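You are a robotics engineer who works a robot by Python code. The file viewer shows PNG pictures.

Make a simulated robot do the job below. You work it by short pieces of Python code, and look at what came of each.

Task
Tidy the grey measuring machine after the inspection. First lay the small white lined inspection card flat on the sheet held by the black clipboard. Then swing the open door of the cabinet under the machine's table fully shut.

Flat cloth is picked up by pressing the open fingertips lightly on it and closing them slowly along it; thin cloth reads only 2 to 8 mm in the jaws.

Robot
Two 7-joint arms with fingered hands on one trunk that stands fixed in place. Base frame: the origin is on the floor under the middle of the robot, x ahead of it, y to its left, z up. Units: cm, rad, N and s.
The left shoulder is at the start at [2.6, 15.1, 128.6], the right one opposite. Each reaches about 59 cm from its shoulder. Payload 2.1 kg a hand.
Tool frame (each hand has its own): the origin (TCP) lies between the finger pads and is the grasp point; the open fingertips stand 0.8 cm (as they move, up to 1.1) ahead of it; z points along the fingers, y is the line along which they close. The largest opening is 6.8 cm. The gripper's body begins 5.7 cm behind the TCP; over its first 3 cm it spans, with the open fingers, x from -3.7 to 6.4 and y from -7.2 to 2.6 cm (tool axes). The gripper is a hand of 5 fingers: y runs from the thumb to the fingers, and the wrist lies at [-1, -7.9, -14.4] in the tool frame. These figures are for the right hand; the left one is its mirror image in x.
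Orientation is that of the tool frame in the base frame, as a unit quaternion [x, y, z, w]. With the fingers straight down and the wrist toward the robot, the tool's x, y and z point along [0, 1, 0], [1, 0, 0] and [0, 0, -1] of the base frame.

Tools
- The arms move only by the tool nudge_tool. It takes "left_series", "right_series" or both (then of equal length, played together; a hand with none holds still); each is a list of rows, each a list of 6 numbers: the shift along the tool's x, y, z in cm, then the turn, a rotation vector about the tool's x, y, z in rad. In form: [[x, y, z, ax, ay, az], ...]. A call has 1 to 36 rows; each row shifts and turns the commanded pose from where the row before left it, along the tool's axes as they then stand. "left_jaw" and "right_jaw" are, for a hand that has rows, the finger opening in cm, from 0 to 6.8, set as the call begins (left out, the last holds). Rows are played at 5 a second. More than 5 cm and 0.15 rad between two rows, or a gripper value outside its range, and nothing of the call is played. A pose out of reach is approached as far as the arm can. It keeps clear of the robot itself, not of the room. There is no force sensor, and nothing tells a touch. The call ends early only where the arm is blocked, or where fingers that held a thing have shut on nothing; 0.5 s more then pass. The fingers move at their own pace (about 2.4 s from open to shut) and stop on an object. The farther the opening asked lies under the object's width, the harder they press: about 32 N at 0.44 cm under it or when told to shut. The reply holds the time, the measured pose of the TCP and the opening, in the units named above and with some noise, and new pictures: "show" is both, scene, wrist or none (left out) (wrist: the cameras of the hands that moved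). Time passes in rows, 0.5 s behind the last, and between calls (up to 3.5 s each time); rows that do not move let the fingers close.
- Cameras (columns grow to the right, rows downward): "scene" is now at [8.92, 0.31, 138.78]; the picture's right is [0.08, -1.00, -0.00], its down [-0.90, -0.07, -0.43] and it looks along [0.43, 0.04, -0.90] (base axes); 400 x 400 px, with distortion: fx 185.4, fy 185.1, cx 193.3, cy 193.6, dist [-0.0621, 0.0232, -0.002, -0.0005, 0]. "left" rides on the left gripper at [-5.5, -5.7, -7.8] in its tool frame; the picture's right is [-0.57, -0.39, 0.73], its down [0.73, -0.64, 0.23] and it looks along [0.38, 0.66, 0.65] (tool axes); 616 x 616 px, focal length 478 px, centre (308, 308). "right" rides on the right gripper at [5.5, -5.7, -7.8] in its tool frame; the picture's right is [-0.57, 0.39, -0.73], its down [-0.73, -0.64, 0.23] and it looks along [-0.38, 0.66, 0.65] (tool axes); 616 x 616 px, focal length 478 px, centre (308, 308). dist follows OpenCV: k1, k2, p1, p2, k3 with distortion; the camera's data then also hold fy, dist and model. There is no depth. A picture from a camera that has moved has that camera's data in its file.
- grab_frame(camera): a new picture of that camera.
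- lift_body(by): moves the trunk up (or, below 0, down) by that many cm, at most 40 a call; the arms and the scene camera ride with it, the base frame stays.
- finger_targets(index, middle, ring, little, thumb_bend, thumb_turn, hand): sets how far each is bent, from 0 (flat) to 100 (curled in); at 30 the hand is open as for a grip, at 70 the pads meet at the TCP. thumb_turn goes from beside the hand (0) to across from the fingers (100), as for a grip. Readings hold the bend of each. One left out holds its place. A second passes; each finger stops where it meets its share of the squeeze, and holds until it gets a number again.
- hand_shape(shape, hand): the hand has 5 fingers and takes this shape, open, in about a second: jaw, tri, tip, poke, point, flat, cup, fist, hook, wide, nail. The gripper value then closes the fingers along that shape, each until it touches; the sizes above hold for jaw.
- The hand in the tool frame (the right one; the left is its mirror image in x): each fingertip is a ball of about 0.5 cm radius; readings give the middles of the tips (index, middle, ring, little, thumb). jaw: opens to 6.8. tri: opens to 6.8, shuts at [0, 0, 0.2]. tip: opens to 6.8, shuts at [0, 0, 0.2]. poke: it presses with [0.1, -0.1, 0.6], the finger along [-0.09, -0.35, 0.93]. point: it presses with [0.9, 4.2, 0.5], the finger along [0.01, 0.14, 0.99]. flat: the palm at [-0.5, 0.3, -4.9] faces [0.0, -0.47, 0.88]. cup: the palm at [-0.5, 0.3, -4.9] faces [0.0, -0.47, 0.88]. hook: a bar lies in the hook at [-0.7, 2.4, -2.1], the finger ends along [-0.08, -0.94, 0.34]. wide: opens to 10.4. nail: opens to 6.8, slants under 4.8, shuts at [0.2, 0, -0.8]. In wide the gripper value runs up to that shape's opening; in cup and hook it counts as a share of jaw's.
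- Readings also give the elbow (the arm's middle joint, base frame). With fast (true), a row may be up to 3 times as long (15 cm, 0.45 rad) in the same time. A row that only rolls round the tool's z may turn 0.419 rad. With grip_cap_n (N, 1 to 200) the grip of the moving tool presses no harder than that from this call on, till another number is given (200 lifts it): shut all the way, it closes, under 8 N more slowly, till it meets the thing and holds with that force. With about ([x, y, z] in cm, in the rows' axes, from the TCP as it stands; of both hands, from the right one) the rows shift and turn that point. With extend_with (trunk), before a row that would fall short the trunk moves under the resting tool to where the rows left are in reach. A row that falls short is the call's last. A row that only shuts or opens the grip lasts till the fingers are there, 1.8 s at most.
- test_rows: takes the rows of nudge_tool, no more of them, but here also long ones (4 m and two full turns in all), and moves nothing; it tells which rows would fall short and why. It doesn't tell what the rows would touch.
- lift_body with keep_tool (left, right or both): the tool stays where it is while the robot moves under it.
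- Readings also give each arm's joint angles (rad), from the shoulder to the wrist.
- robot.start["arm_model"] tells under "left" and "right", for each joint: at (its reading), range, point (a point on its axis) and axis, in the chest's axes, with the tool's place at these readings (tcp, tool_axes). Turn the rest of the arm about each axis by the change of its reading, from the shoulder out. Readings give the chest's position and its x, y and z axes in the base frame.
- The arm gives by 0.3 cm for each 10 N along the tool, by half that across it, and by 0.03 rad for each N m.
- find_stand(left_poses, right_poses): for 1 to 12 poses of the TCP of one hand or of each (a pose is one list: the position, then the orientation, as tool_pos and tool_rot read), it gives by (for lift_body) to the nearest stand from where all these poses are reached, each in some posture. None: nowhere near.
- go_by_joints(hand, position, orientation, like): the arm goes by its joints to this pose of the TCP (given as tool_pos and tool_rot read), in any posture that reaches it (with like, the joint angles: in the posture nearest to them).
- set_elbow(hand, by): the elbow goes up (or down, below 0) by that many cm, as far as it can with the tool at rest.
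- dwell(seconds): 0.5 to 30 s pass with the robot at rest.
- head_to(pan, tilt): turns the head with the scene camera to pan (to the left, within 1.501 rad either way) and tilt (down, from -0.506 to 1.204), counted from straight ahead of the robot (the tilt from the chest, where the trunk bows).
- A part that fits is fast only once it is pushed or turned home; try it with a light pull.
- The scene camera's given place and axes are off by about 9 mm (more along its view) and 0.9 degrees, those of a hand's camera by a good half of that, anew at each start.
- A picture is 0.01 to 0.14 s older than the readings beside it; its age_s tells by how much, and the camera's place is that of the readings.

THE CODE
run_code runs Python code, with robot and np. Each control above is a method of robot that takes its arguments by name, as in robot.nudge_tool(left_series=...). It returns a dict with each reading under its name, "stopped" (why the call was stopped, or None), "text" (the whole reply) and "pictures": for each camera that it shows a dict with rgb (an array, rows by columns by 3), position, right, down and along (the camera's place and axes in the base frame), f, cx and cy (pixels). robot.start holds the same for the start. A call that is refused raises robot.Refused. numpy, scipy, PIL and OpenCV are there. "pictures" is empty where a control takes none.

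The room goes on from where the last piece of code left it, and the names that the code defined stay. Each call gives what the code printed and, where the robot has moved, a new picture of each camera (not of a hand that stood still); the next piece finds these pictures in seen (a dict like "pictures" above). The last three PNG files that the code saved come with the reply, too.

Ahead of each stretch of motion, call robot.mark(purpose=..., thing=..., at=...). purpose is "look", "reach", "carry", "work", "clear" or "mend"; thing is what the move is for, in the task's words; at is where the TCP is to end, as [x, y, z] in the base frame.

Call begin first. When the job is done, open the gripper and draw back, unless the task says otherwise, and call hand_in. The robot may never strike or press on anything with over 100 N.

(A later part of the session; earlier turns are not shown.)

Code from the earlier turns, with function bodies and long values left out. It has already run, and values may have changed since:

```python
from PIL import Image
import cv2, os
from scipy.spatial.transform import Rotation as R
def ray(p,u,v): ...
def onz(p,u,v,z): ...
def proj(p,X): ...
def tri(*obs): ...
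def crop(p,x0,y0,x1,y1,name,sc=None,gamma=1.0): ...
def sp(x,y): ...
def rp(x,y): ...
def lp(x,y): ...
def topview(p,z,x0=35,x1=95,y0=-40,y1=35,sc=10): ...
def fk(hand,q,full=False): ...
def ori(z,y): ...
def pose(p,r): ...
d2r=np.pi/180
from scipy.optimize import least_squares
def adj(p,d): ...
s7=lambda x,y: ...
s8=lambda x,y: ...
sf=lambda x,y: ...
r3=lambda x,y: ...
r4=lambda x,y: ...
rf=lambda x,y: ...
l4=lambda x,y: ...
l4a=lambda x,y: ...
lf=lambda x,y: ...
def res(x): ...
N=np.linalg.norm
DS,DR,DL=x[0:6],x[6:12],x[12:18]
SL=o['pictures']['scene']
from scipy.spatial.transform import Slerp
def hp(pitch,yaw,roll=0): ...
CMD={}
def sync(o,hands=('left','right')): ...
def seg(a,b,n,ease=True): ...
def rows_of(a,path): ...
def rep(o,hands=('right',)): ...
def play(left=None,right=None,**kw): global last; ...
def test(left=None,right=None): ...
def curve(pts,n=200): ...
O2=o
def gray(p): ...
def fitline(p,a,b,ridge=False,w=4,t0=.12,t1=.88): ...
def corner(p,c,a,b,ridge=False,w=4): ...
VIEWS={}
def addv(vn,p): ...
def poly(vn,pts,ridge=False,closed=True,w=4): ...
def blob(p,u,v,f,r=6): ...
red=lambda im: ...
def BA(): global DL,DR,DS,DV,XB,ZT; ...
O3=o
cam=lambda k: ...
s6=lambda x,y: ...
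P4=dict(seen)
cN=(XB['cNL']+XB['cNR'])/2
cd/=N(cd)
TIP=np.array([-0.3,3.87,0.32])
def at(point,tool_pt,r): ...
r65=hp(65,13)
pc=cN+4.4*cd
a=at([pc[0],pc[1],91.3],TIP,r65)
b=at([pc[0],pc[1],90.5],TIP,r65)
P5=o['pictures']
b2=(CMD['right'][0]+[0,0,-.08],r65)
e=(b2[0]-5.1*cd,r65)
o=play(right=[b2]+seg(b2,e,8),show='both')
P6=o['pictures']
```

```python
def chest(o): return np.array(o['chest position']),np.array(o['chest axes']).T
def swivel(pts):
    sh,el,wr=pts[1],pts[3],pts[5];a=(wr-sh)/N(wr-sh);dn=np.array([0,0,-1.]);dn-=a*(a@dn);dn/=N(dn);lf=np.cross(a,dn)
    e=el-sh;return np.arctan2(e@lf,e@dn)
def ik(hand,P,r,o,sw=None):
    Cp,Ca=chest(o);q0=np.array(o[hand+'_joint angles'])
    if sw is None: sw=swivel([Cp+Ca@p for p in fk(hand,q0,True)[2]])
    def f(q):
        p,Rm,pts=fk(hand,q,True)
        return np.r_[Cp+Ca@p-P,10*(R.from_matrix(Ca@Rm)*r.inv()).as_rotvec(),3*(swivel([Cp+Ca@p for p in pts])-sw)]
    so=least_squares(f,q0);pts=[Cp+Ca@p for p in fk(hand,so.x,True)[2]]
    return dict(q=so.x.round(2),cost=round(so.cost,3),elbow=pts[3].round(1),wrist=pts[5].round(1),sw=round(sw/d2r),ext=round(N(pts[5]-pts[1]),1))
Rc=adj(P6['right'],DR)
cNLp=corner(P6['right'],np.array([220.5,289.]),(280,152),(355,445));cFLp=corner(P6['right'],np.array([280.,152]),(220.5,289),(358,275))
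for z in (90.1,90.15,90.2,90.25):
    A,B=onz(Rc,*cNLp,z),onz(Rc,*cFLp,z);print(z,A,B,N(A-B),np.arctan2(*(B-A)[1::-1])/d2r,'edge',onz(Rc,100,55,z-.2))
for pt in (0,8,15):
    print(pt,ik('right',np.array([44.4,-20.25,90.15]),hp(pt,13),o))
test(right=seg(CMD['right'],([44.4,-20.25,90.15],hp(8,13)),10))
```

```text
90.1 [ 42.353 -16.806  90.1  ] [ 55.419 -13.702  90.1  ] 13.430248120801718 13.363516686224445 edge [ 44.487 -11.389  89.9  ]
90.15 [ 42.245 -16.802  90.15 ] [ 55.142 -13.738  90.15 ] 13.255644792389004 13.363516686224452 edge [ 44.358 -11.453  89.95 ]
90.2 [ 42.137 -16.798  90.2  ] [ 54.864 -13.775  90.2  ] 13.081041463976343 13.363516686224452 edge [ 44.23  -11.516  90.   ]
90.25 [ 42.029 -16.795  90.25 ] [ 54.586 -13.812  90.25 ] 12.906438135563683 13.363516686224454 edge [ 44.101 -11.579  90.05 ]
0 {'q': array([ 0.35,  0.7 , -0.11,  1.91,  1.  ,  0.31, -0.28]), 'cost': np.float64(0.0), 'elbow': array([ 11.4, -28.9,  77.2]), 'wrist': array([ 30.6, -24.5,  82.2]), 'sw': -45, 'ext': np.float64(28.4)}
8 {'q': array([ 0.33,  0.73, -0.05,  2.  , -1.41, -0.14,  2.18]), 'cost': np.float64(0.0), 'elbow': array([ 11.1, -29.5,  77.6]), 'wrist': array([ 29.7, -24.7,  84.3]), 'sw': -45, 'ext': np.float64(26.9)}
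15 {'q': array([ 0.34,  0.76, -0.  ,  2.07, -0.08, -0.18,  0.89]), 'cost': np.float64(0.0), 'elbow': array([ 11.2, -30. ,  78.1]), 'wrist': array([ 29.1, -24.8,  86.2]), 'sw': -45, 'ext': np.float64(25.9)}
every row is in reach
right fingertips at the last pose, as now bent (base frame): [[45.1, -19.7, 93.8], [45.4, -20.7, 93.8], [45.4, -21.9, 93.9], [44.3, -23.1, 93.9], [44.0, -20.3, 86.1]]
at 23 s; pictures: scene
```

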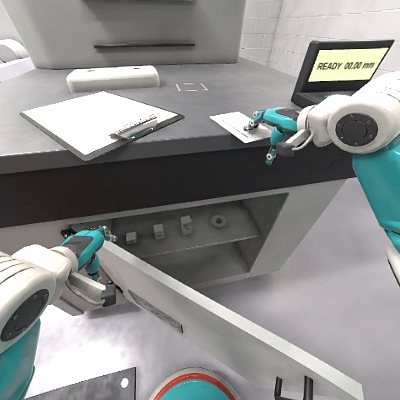

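```python
def simu(hand,path,o,sub=4):
    Cp,Ca=chest(o);q=np.array(o[hand+'_joint angles'],float);prev=CMD[hand]
    def e(q,P,r):
        p,Rm=fk(hand,q);return np.r_[(Cp+Ca@p-P)/30,(R.from_matrix(Ca@Rm)*r.inv()).as_rotvec()]
    for tgt in path:
        for P,r in seg(prev,tgt,sub,False):
            for it in range(3):
                e0=e(q,P,r);J=np.stack([(e(q+1e-5*np.eye(7)[i],P,r)-e0)/1e-5 for i in range(7)],1)
                q=q-J.T@np.linalg.solve(J@J.T+1e-4*np.eye(6),e0)
        prev=tgt;pts=[Cp+Ca@p for p in fk(hand,q,True)[2]]
        print(q.round(2),'el',pts[3].round(1),'wr',pts[5].round(1),round(swivel(pts)/d2r))
pin=(np.array([44.4,-20.25,90.18]),hp(8,13))
simu('right',seg(CMD['right'],pin,10),o)
```

```text
[ 0.91  0.9  -0.19  2.03  0.89 -1.25  0.34] el [ 17.4 -31.7  84.6] wr [ 30.7 -24.2  98. ] -46
[ 0.82  0.9  -0.13  2.07  0.85 -1.15  0.35] el [ 16.4 -31.9  83.7] wr [ 30.  -24.4  96.8] -46
[ 0.71  0.89 -0.07  2.11  0.79 -1.03  0.35] el [ 15.3 -31.8  82.6] wr [ 29.4 -24.6  95.4] -45
[ 0.59  0.85 -0.    2.14  0.72 -0.89  0.34] el [ 14.3 -31.4  81.2] wr [ 28.8 -24.7  93.7] -44
[ 0.5   0.79  0.05  2.16  0.65 -0.74  0.31] el [ 13.3 -30.6  79.6] wr [ 28.5 -24.8  91.8] -42
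[ 0.42  0.73  0.08  2.15  0.6  -0.58  0.27] el [ 12.5 -29.7  78.3] wr [ 28.4 -24.9  89.9] -39
[ 0.38  0.68  0.09  2.12  0.57 -0.42  0.23] el [ 11.9 -28.8  77.2] wr [ 28.6 -24.9  88.1] -37
[ 0.35  0.64  0.09  2.08  0.55 -0.26  0.19] el [ 11.5 -28.1  76.5] wr [ 28.9 -24.8  86.6] -36
[ 0.34  0.61  0.07  2.04  0.54 -0.12  0.17] el [ 11.4 -27.6  76.1] wr [ 29.3 -24.7  85.3] -36
[ 0.33  0.6   0.05  2.01  0.53 -0.02  0.15] el [ 11.4 -27.3  75.9] wr [ 29.7 -24.7  84.3] -36
at 23 s; pictures: none, as the robot has not moved
```

```python
print('door end',tri(s6(1163,792),(cam('S2'),266.5,365.5)),tri(s6(1168,730),(cam('S2'),268,359),(adj(P4['scene'],DS),361.5,385)))
robot.mark(purpose='reach',thing='inspection card',at=pin[0].tolist())
path=seg(CMD['right'],pin,10)
o=play(right=path[:5])
if o['right_elbow'][2]>=80.3 and not o['stopped']:
    o=play(right=path[5:],right_jaw=2.5,show='both');P7=o['pictures']
```

```text
door end (array([  9.84 , -24.13 ,  69.188]), [0.01, 0.01]) (array([ 11.196, -25.478,  68.689]), [0.09, 0.18, 0.09])
t 24.7 stopped None chest [4.65, -0.08, 93.62] [0.9818, 0.0001, -0.19]
right [44.26, -20.2, 89.57] err [ 0.12  -0.006 -0.057] rot err [0.002 0.    0.009] w 6.54 bend [33.0, 30.0, 30.0, 30.0, 33.0, 97.0]
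  q [0.497, 0.801, 0.049, 2.169, 0.649, -0.745, 0.319] elbow [13.11, -31.02, 79.58]
  tips [[46.43, -19.2, 92.22], [46.87, -20.33, 92.57], [47.03, -21.37, 92.72], [46.0, -22.63, 93.27], [41.95, -20.72, 86.34]]
at 25 s; pictures: scene, right
```

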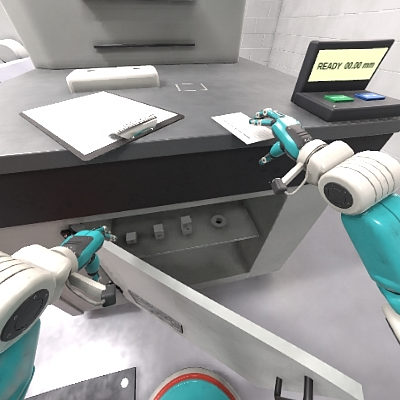

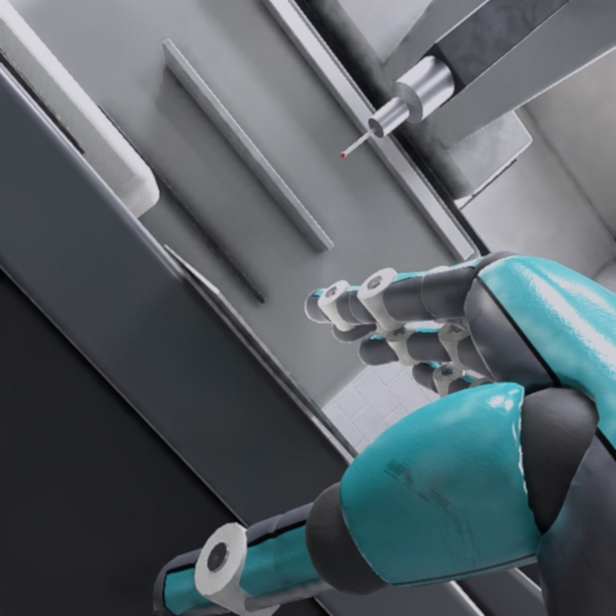

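```python
ims=[]
for p,el in ((adj(P4['scene'],DS),[22.67,-28.93,88.73]),(cam('S3'),O3['right_elbow']),(cam('S2'),O2['right_elbow']),(adj(SL,DS),[18.17,15.61,113.04])):
    im=cv2.resize(p['rgb'],None,fx=4,fy=4,interpolation=cv2.INTER_CUBIC)
    d=np.array(el)-p['position'];d/=N(d);e1=np.cross(d,[0,0,1]);e1/=N(e1);e2=np.cross(d,e1);t=np.linspace(0,6.283,60)[:,None]
    for rr in (3,4,5):
        uv=(proj(p,el+rr*(np.cos(t)*e1+np.sin(t)*e2))+.5)*4
        cv2.polylines(im,[uv.astype(np.int32)],True,(255,0,0),1)
    c=((proj(p,el)[0]+.5)*4).astype(int);im=cv2.copyMakeBorder(im,300,300,300,300,0)
    ims.append(im[c[1]:c[1]+600,c[0]:c[0]+600])
Image.fromarray(np.vstack([np.hstack(ims[:2]),np.hstack(ims[2:])])).save('a.png')
for pt,yw in((12,13),(12,17)):
    print(pt,yw);simu('right',seg(CMD['right'],(pin[0],hp(pt,yw)),3),o)
```

```text
Traceback (most recent call last):
  File "code27", line 11, in <module>
    Image.fromarray(np.vstack([np.hstack(ims[:2]),np.hstack(ims[2:])])).save('a.png')
                    ~~~~~~~~~^^^^^^^^^^^^^^^^^^^^^^^^^^^^^^^^^^^^^^^^^
ValueError: all the input array dimensions except for the concatenation axis must match exactly, but along dimension 1, the array at index 0 has size 1137 and the array at index 1 has size 1200
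at 25 s; pictures: none, as the robot has not moved
```

```python
ims=[cv2.copyMakeBorder(i,0,600-i.shape[0],0,600-i.shape[1],0) for i in ims]
Image.fromarray(np.vstack([np.hstack(ims[:2]),np.hstack(ims[2:])])).save('a.png')
for pt,yw in((12,13),(12,17)):
    print(pt,yw);simu('right',seg(CMD['right'],(pin[0],hp(pt,yw)),3),o)
```

```text
12 13
[ 0.42  0.73  0.08  2.15  0.6  -0.58  0.28] el [ 12.5 -29.7  78.3] wr [ 28.4 -24.9  89.9] -40
[ 0.36  0.65  0.09  2.1   0.55 -0.33  0.22] el [ 11.7 -28.4  76.8] wr [ 28.8 -24.8  87.3] -37
[ 0.34  0.61  0.07  2.05  0.53 -0.14  0.18] el [ 11.5 -27.7  76.2] wr [ 29.3 -24.8  85.4] -36
12 17
[ 0.42  0.76  0.08  2.14  0.64 -0.55  0.26] el [ 12.4 -30.1  78.6] wr [ 28.5 -25.2  89.9] -41
[ 0.36  0.73  0.07  2.07  0.65 -0.26  0.19] el [ 11.5 -29.6  77.8] wr [ 29.  -25.6  87.3] -41
[ 0.34  0.73  0.02  2.    0.67 -0.04  0.17] el [ 11.3 -29.6  77.7] wr [ 29.7 -25.8  85.4] -44
at 25 s; pictures: a.png
```

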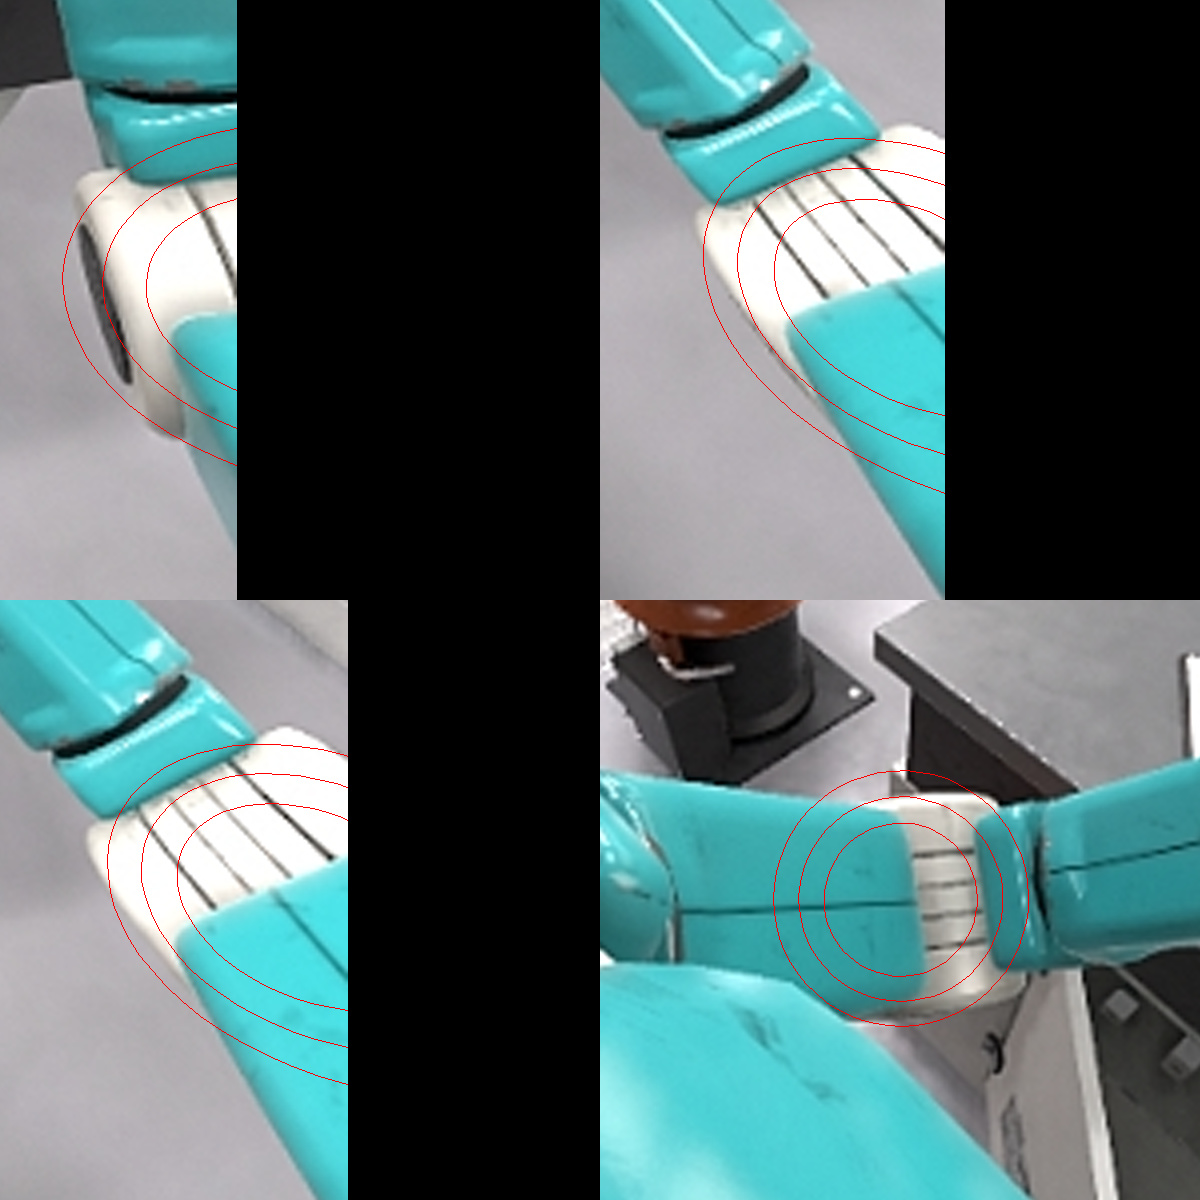

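```python
pin=(np.array([44.35,-20.25,90.18]),hp(11,17))
robot.mark(purpose='reach',thing='inspection card',at=pin[0].tolist())
o=play(right=seg(CMD['right'],pin,5),right_jaw=2.5,show='both');P7=o['pictures']
print(o['right_fingertips'])
def overlay(p,polys,name,box=None,sc=2,gamma=.7):
    im=(255*(p['rgb']/255.)**gamma).astype(np.uint8)
    im=cv2.resize(im,None,fx=sc,fy=sc,interpolation=cv2.INTER_CUBIC)
    for pl in polys:
        uv=((proj(p,pl)+.5)*sc).astype(np.int32)
        if len(uv)==1: cv2.circle(im,tuple(int(v) for v in uv[0]),3,(255,0,0),-1)
        else: cv2.polylines(im,[uv],True,(255,0,0),1)
    if box: im=im[box[1]*sc:box[3]*sc,box[0]*sc:box[2]*sc]
    Image.fromarray(im).save(name)
def tips(o,h='right'): return R.from_quat(o[h+'_tool_rot']).apply(o[h+'_fingertips'])+o[h+'_tool_pos']
card=np.array([XB[k] for k in('cNL','cNR','cFR','cFL')])-5.2*cd-[0,0,.08]
overlay(adj(P7['right'],DR),[card]+[[t] for t in tips(o)],'a.png')
```

```text
t 26.2 stopped None chest [4.64, -0.08, 93.62] [0.9818, 0.0002, -0.1899]
right [44.42, -20.25, 90.06] err [ 0.07  0.   -0.12] rot err [-0.002  0.004  0.006] w 2.39 bend [55.0, 55.0, 55.0, 55.0, 56.0, 100.0]
  q [0.33, 0.73, 0.023, 2.012, 0.656, -0.023, 0.169] elbow [11.09, -29.65, 77.66]
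  tips [[44.94, -19.68, 91.61], [45.22, -20.72, 91.61], [45.35, -21.88, 91.88], [44.82, -23.1, 92.06], [44.33, -20.29, 88.43]]
[[0.39, 1.65, 0.35], [-0.69, 1.64, 0.31], [-1.83, 1.86, 0.04], [-2.84, 1.87, -0.85], [-0.01, -1.62, 0.22]]
at 26 s; pictures: scene, right, a.png
```

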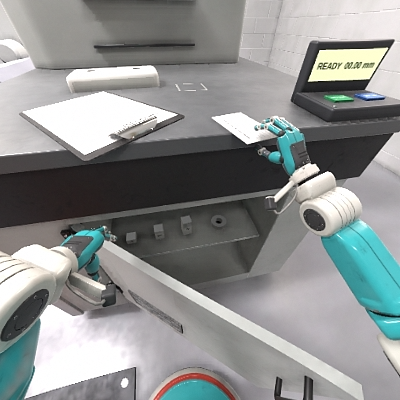

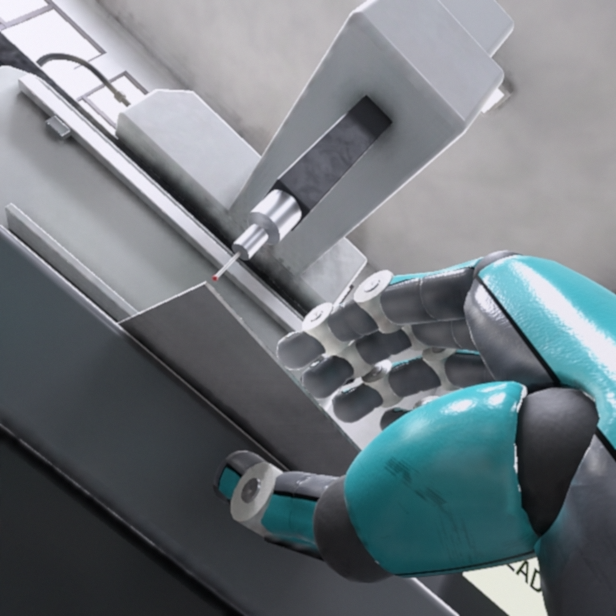

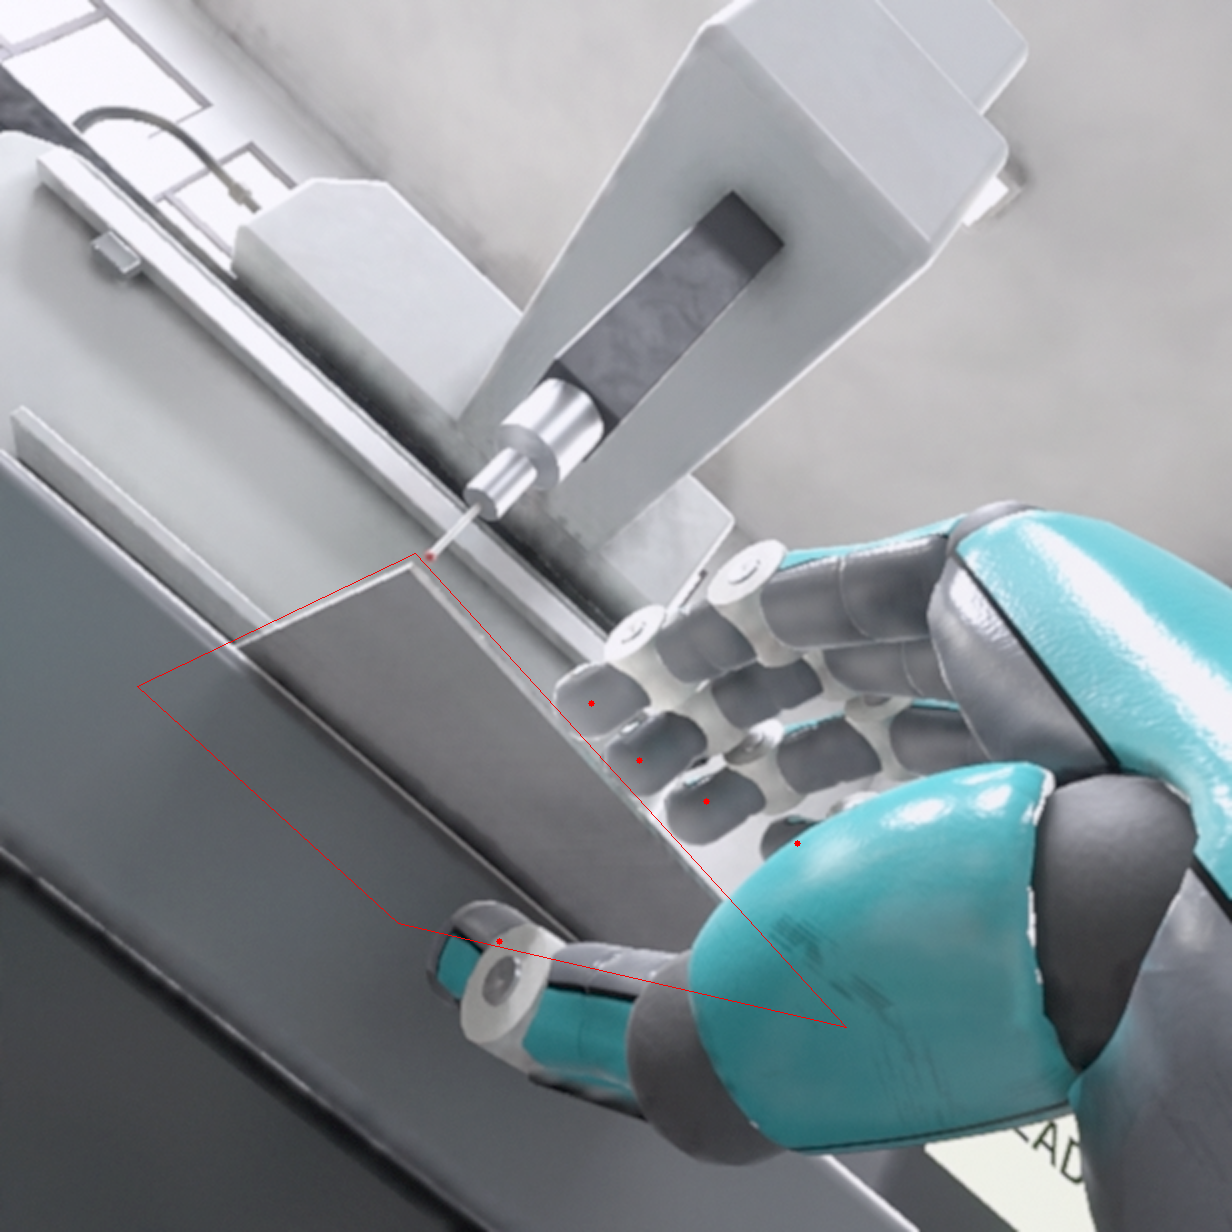

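```python
pin2=(pin[0]+[0,0,.12],pin[1])
o=play(right=[pin2,pin2,pin2],right_jaw=0,grip_cap_n=16,show='both');P8=o['pictures']
print(o['right_fingertips']);print(o['text'][-300:])
overlay(adj(P8['right'],DR),[card]+[[t] for t in tips(o)],'a.png')
overlay(adj(P8['scene'],DS),[card]+[[t] for t in tips(o)],'b.png',box=(190,90,330,200),sc=8,gamma=1)
```

```text
t 27.3 stopped None chest [4.64, -0.08, 93.62] [0.9818, 0.0002, -0.1898]
right [44.34, -20.18, 90.07] err [-0.01  0.07 -0.23] rot err [-0.003  0.005  0.005] w 0.04 bend [70.0, 70.0, 70.0, 70.0, 70.0, 100.0]
  q [0.332, 0.726, 0.026, 2.018, 0.656, -0.033, 0.169] elbow [11.09, -29.65, 77.66]
  tips [[44.52, -19.72, 90.3], [44.96, -20.68, 90.41], [45.03, -21.81, 90.34], [44.58, -23.01, 90.63], [44.46, -20.19, 89.34]]
[[0.38, 0.29, 0.26], [-0.66, 0.42, 0.37], [-1.76, 0.3, 0.12], [-2.77, 0.42, -0.71], [-0.04, -0.69, 0.25]]
right_elbow: [11.09, -29.65, 77.66]
right joints allow a turn about the tool's z of: [2.793, -4.538]
trunk travel left (down, up): [-17.4, 72.9]
chest position: [4.64, -0.08, 93.62]
chest axes: [[0.9818, 0.0002, -0.1898], [0.0, 1.0, 0.0008], [0.1898, -0.0008, 0.9818]]
head pan, tilt: [-0.202, 0.749]
at 27 s; pictures: scene, right, a.png, b.png
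```

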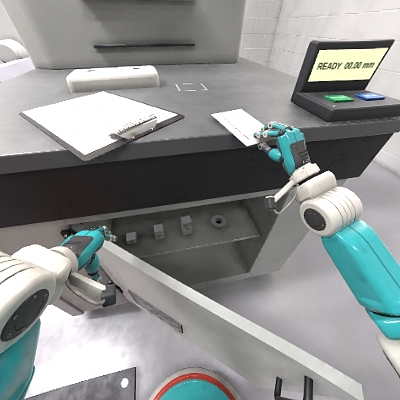

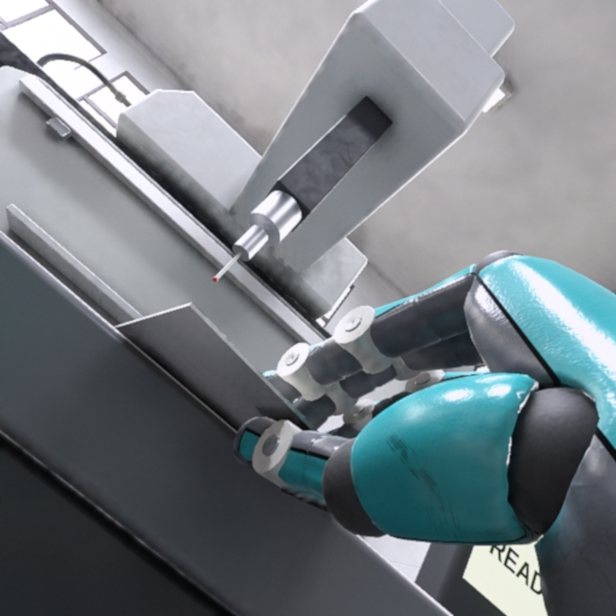

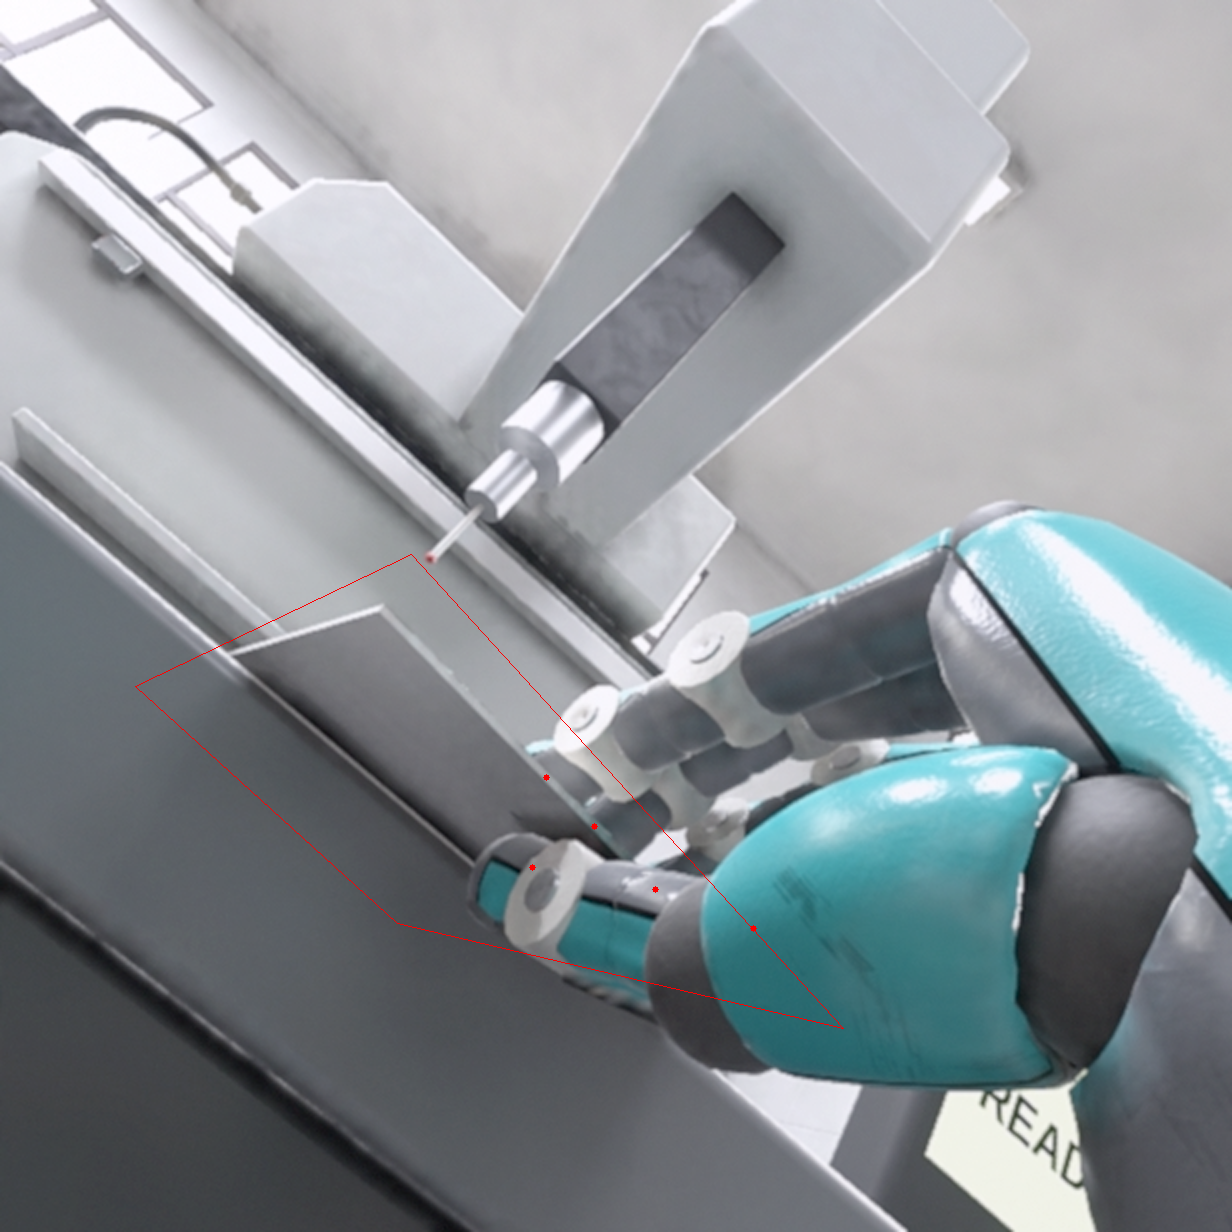

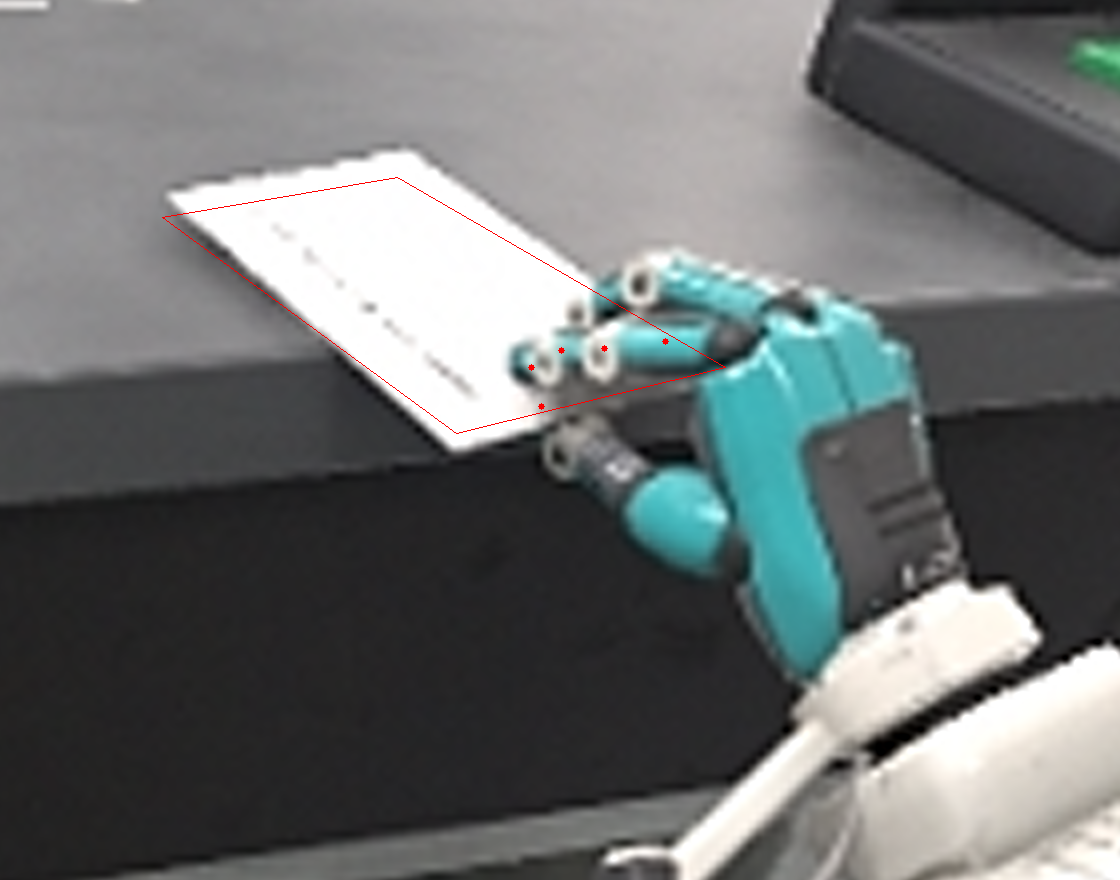

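```python
def bez(a,ctrl,b,n):
    pts=[np.array(a[0],float)]+[np.array(c,float) for c in ctrl]+[np.array(b[0],float)]
    sl=Slerp([0,1],R.concatenate([a[1],b[1]]));out=[]
    for i in range(1,n+1):
        t=i/n;t=min(1.,.5*t+.5*(3*t*t-2*t**3));p=pts
        while len(p)>1:p=[p[j]*(1-t)+p[j+1]*t for j in range(len(p)-1)]
        out.append((p[0],sl(t*t*(2-t) if t<1 else 1.)))
    return out
robot.mark(purpose='carry',thing='inspection card',at=[54.5,6.3,92])
o=play(right=bez(CMD['right'],[[44.35,-20.25,96.5]],([47,-14,99],hp(20,24)),8),show='both');P9=o['pictures'];O9=o
print(o['right_fingertips'])
crop(P9['scene'],170,40,320,170,'b.png',sc=8)
crop(P9['right'],0,200,400,560,'a.png',sc=3,gamma=.8)
```

```text
t 29.5 stopped None chest [4.55, -0.03, 93.59] [0.9817, 0.0001, -0.1904]
right [47.04, -13.94, 98.99] err [ 0.04  0.06 -0.01] rot err [-0.003 -0.     0.005] w 0.04 bend [68.0, 72.0, 72.0, 72.0, 69.0, 100.0]
  q [0.935, 0.672, -0.209, 1.993, 0.693, -0.588, 0.279] elbow [19.78, -27.99, 82.27]
  tips [[47.2, -13.45, 99.17], [47.54, -14.59, 99.01], [47.79, -15.58, 98.9], [47.56, -16.65, 99.17], [47.01, -13.82, 98.7]]
[[0.38, 0.29, 0.26], [-0.8, 0.08, 0.17], [-1.8, -0.09, 0.04], [-2.68, -0.06, -0.66], [0.12, -0.26, 0.12]]
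b.png scale 8 origin 170 40
a.png scale 3 origin 0 200
at 29 s; pictures: scene, right, b.png, a.png
```

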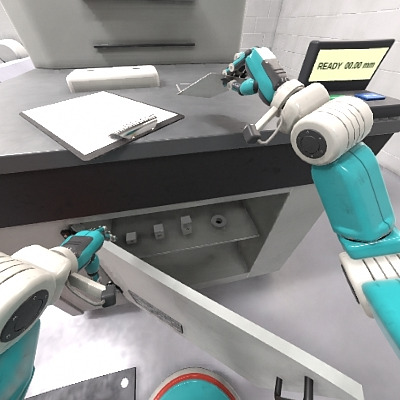

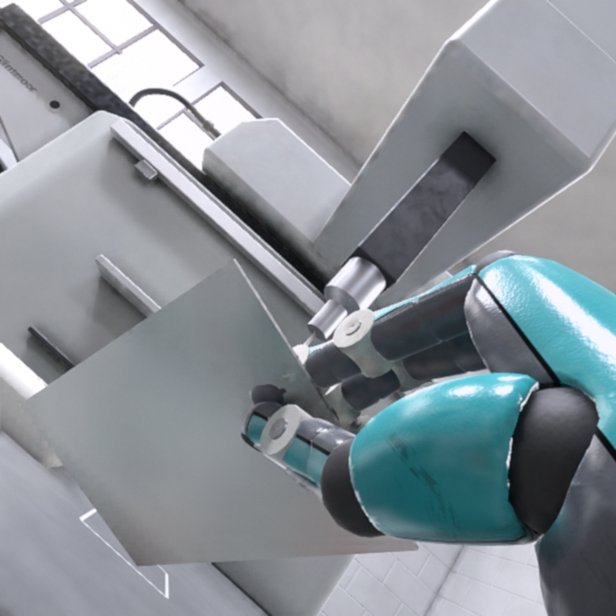

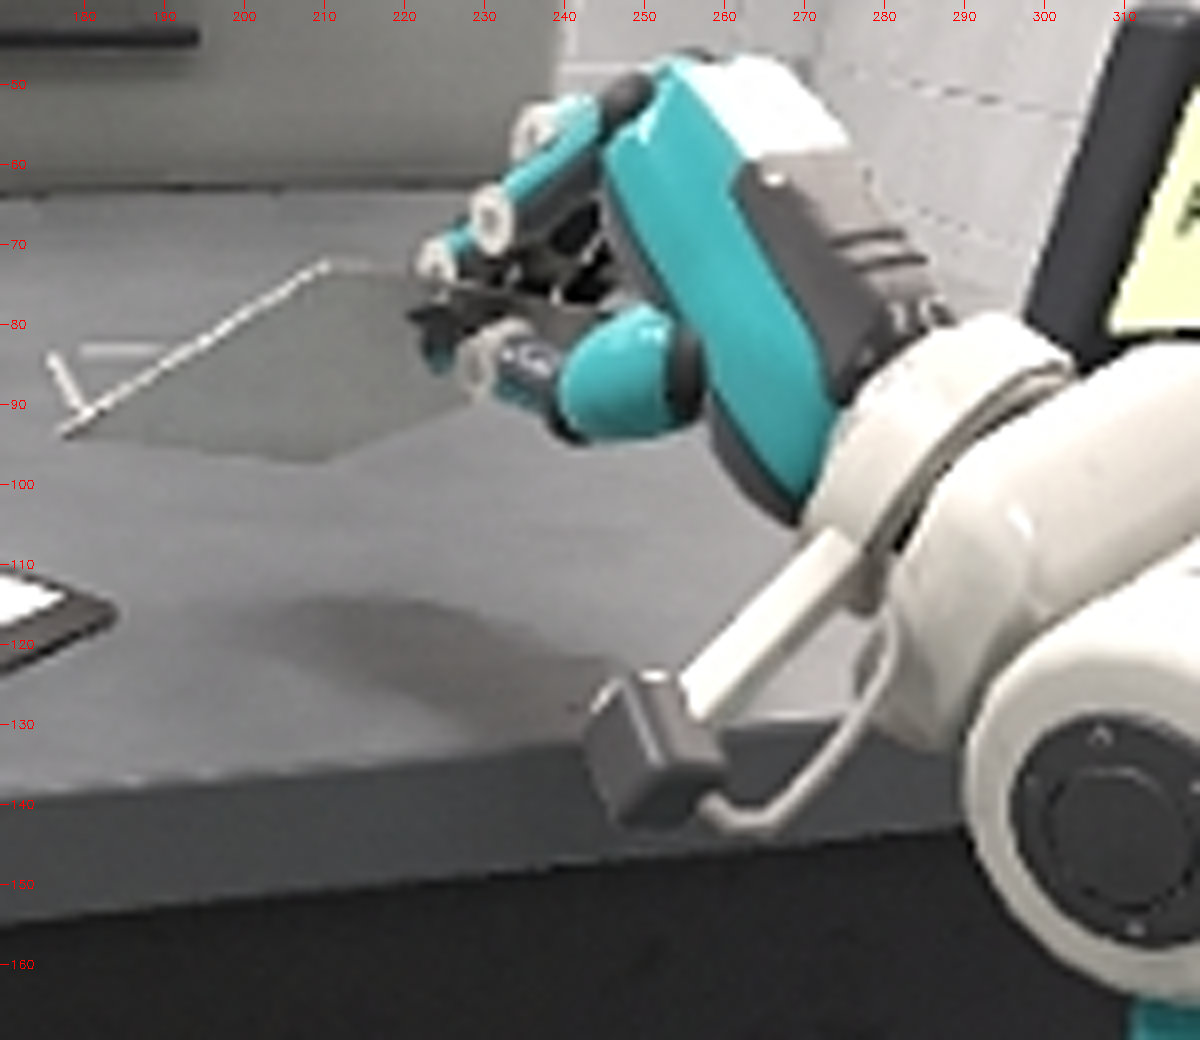

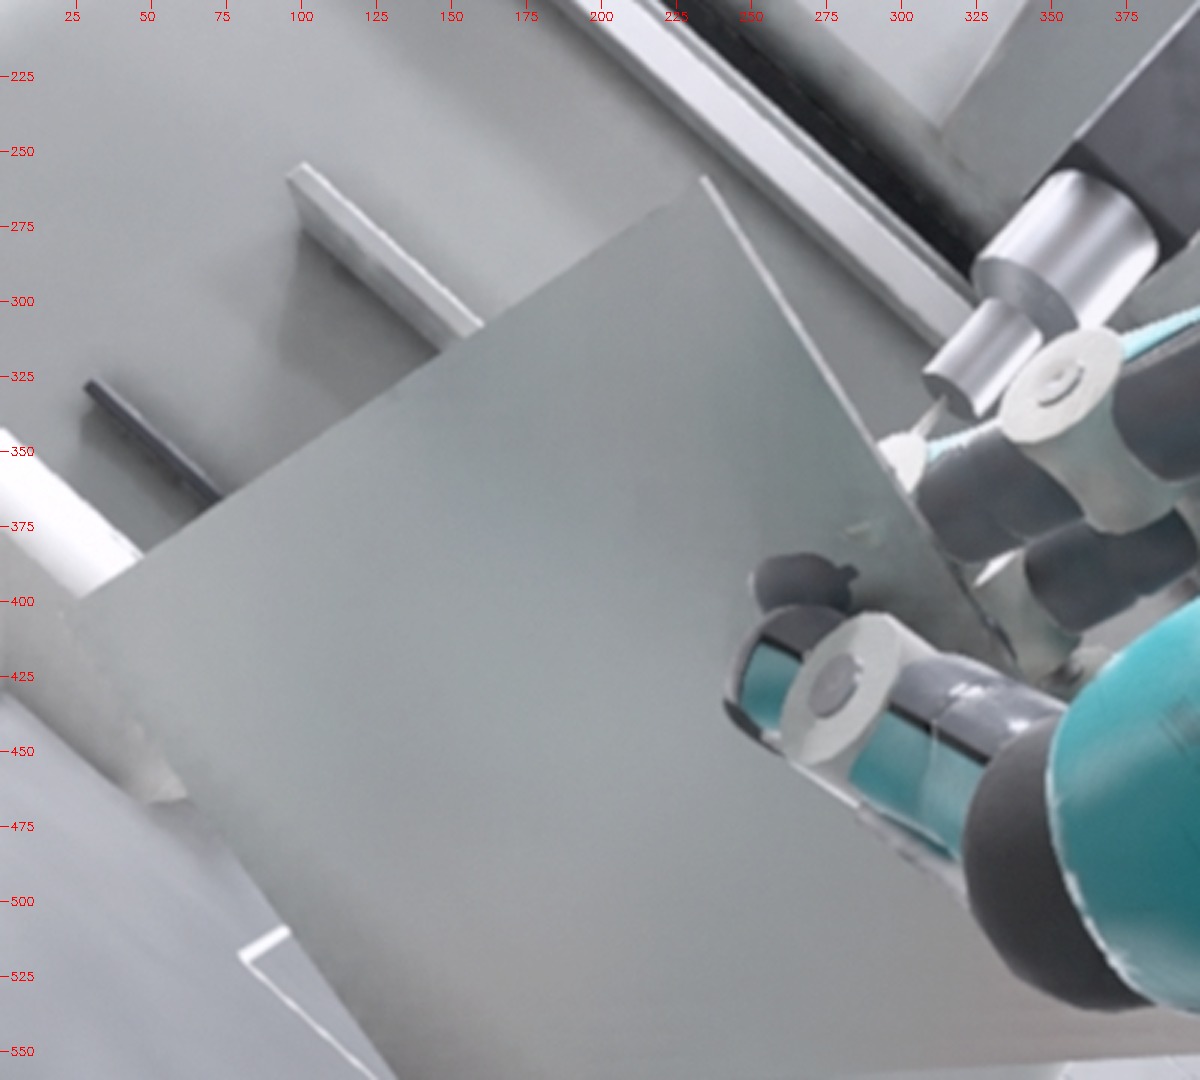

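```python
CW,CL=7.62,12.75
CM=np.array([[0,CW/2,0],[0,-CW/2,0],[CL,-CW/2,0],[CL,CW/2,0]])  # NL NR FR FL
def fitcard(obs,o,init=None):
    p0=np.array(o['right_tool_pos']);rt=R.from_quat(o['right_tool_rot'])
    def f(x):
        Cn=R.from_rotvec(x[3:]).apply(CM)+x[:3]
        return np.concatenate([(proj(p,Cn[i])[0]-[u,v])*w for p,i,u,v,w in obs])
    so=least_squares(f,np.r_[p0,R.from_euler('ZYX',[25,25,0],degrees=True).as_rotvec()] if init is None else init)
    r=R.from_rotvec(so.x[3:]);Cn=r.apply(CM)+so.x[:3]
    print('res',so.fun.round(1),'\nyaw,pitch,roll',r.as_euler('ZYX',degrees=True),'\n',Cn,'\nin tool\n',rt.inv().apply(Cn-p0),'\ntips in card\n',r.inv().apply(tips(o)-so.x[:3]))
    return Cn,rt.inv().apply(Cn-p0)
Rc=adj(P9['right'],DR);Sc=adj(P9['scene'],DS)
Cn,Ct=fitcard([(Rc,0,233.5,258.5,1),(Rc,1,418,548.5,1),(Rc,2,137,565.5,1),(Rc,3,23,401,1),(Sc,0,210.5,72.5,1),(Sc,3,176.5,94,1),(Sc,2,210,97.5,1)],o)
crop(VIEWS['L3'],260,30,380,240,'a.png',sc=5)
crop(VIEWS['L2'],450,170,540,330,'b.png',sc=7)
crop(P9['scene'],100,105,170,150,'c.png',sc=14)
```

```text
res [ 0.9 -1.  -1.1  0.5  1.  -0.8 -0.3  1.4  0.4  1.1 -0.5  0.3 -1.2  1. ] 
yaw,pitch,roll [18.556 25.247 13.666] 
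 [[ 45.288 -10.874  99.966]
 [ 46.917 -18.138  98.338]
 [ 57.849 -14.468  92.9  ]
 [ 56.221  -7.205  94.528]] 
in tool
 [[ 3.512  0.811 -0.653]
 [-3.774 -1.253 -1.501]
 [-4.911 -2.429 11.144]
 [ 2.375 -0.365 11.991]] 
tips in card
 [[ 1.233  0.776  0.433]
 [ 1.269 -0.419  0.555]
 [ 1.245 -1.436  0.663]
 [ 0.626 -2.347  0.892]
 [ 1.168  0.363 -0.031]]
a.png scale 5 origin 260 30
b.png scale 7 origin 450 170
c.png scale 14 origin 100 105
at 29 s; pictures: a.png, b.png, c.png
```

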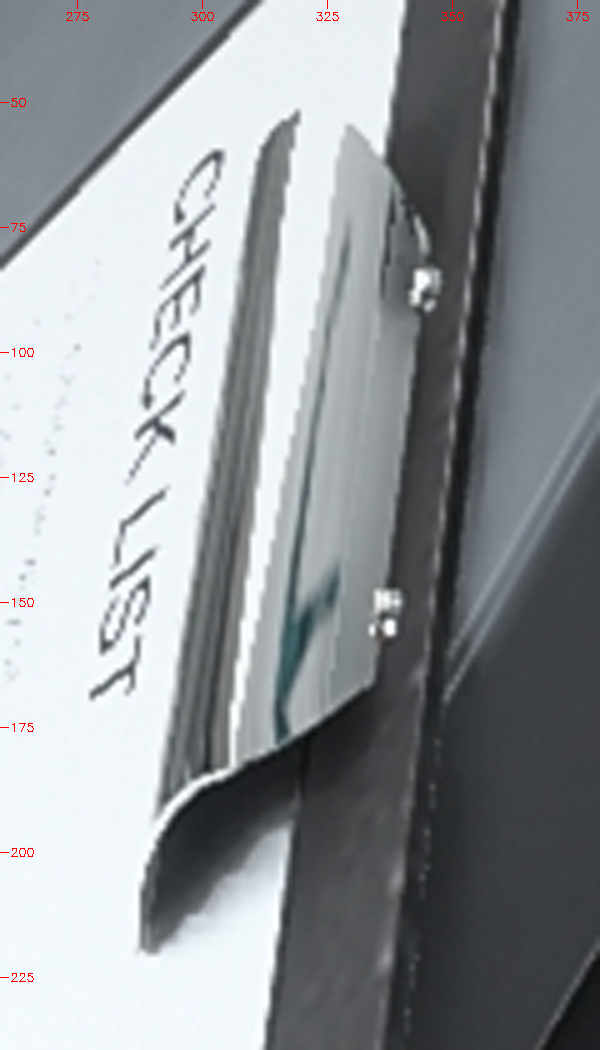

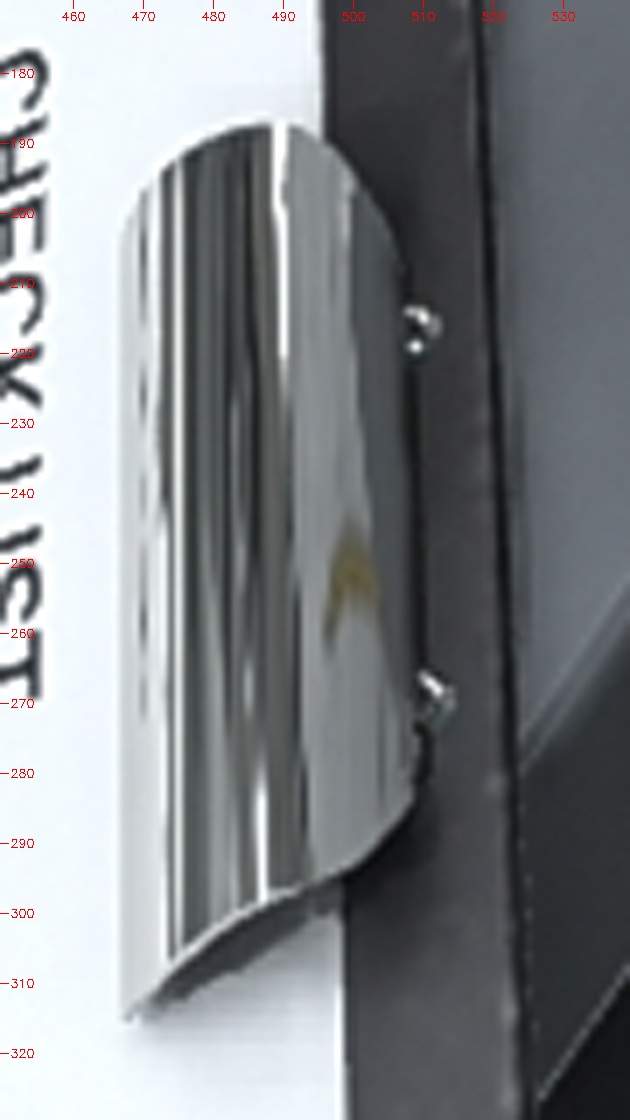

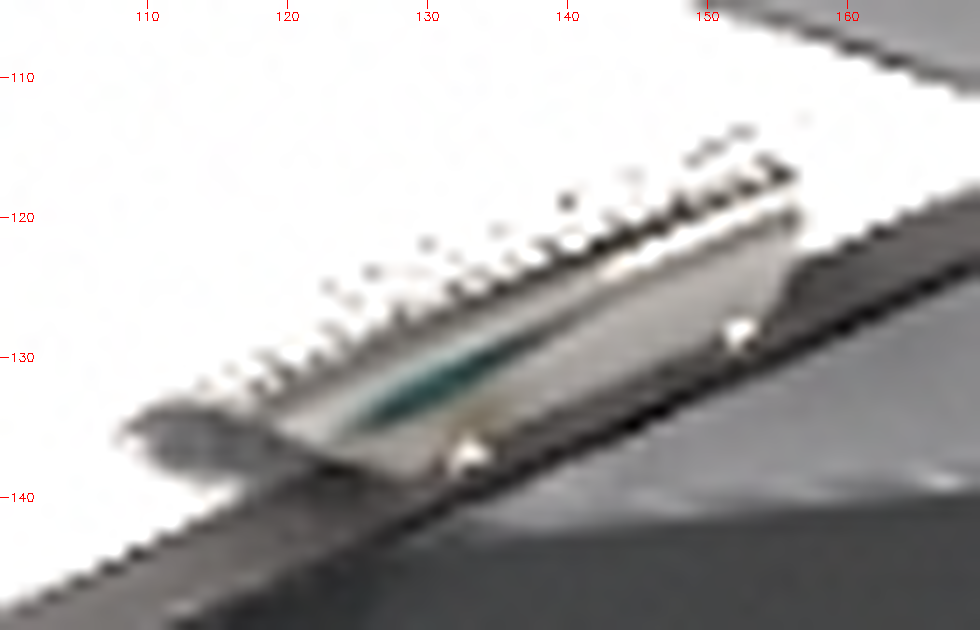

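```python
NLs=XB['sNL'].copy();U=XB['sFR']-XB['sNR'];U[2]=0;U/=N(U);Wd=np.array([U[1],-U[0],0])
def uw(P): P=np.atleast_2d(P)-NLs;return np.stack([P@U,P@Wd,P[:,2]],1)
def onplane(p,u,v,P0,n):
    o_,d=ray(p,u,v);return o_+d*((np.array(P0)-o_)@n)/(d@n)
lip=onz(cam('L3'),289,219.5,NLs[2]);print('lip',uw(lip))
for x_,y_ in ((145,880),(160,820),(190,785),(230,768),(300,735)):
    print(uw(onplane(cam('L3'),260+x_/5-.5,30+y_/5-.5,lip,Wd)))
rt=R.from_quat(o['right_tool_rot']);pt=np.array(o['right_tool_pos'])
TC=dict(Rc);TC['position']=rt.inv().apply(Rc['position']-pt)
for k in('right','down','along'):TC[k]=rt.inv().apply(Rc[k])
for nme,(u,v) in {'IP30':(219,553),'IP56':(250,490),'IP70':(271,446)}.items():
    print(nme,[onplane(TC,u,v,[x_,0,0],np.array([1,0,0])) for x_ in (.5,.65)])
for th,yaw,wo in ((50,30,4),(55,30,4),(55,36,4),(55,30,6.8),(55,36,6.8),(60,30,6.8),(50,36,6.8),(50,44,6.8)):
    T=NLs+5.7*U+9*Wd;T[2]=91.3
    tg=at(T,[0,-wo/2-.5,.15],hp(th,yaw))
    print(th,yaw,wo,ik('right',*tg,o));print('   ',robot.test_rows(right_series=rows_of(CMD['right'],seg(CMD['right'],tg,10)))['text'].split('\n')[0])
```

```text
lip [[2.322 5.513 0.   ]]
[[1.244 5.513 0.838]]
[[0.265 5.513 1.378]]
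[[-0.429  5.513  1.531]]
[[-0.941  5.513  1.436]]
[[-1.84   5.513  1.307]]
IP30 [array([ 0.5  , -3.752, -0.762]), array([ 0.65 , -3.813, -0.97 ])]
IP56 [array([ 0.5  , -2.586, -0.723]), array([ 0.65 , -2.681, -0.932])]
IP70 [array([ 0.5  , -1.62 , -0.671]), array([ 0.65 , -1.744, -0.881])]
50 30 4 {'q': array([ 1.5 , -0.04, -0.66,  1.05,  0.51, -0.82,  0.22]), 'cost': np.float64(0.0), 'elbow': array([ 27.7, -12.5,  89.6]), 'wrist': array([42.4, -2.1, 98.9]), 'sw': -36, 'ext': np.float64(38.9)}
    every row is in reach
55 30 4 {'q': array([ 1.57, -0.07, -0.65,  0.94,  0.57, -0.88,  0.17]), 'cost': np.float64(0.0), 'elbow': array([ 27.8, -11.7,  91.1]), 'wrist': array([ 43.1,  -1.7, 100.1]), 'sw': -36, 'ext': np.float64(39.7)}
    every row is in reach
55 36 4 {'q': array([ 1.59, -0.06, -0.64,  0.88,  0.76, -0.84, -0.01]), 'cost': np.float64(0.0), 'elbow': array([ 27.9, -12. ,  91.6]), 'wrist': array([ 43.9,  -2.8, 100.1]), 'sw': -36, 'ext': np.float64(40.2)}
    every row is in reach
55 30 6.8 {'q': array([ 1.66, -0.14, -0.64,  0.74,  0.62, -0.81,  0.1 ]), 'cost': np.float64(0.0), 'elbow': array([ 27.7, -10.4,  93.1]), 'wrist': array([ 44.1,  -1.1, 100.9]), 'sw': -36, 'ext': np.float64(41.0)}
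    every row is in reach
55 36 6.8 {'q': array([ 1.69, -0.13, -0.63,  0.66,  0.82, -0.77, -0.11]), 'cost': np.float64(0.0), 'elbow': array([ 27.7, -10.5,  93.8]), 'wrist': array([ 44.8,  -2.1, 100.9]), 'sw': -36, 'ext': np.float64(41.4)}
    every row is in reach
60 30 6.8 {'q': array([ 1.79, -0.22, -0.61,  0.46,  0.7 , -0.8 , -0.02]), 'cost': np.float64(0.0), 'elbow': array([27.1, -8.7, 95.9]), 'wrist': array([ 44.8,  -0.7, 101.9]), 'sw': -36, 'ext': np.float64(42.0)}
    every row is in reach
50 36 6.8 {'q': array([ 1.6 , -0.08, -0.65,  0.83,  0.77, -0.73, -0.03]), 'cost': np.float64(0.0), 'elbow': array([ 27.9, -11.7,  91.8]), 'wrist': array([44.2, -2.6, 99.8]), 'sw': -36, 'ext': np.float64(40.5)}
    every row is in reach
50 44 6.8 {'q': array([ 1.65, -0.08, -0.64,  0.69,  1.1 , -0.71, -0.36]), 'cost': np.float64(0.0), 'elbow': array([ 27.9, -11.6,  93. ]), 'wrist': array([45.4, -3.8, 99.8]), 'sw': -36, 'ext': np.float64(41.3)}
    every row is in reach
at 29 s; pictures: scene
```

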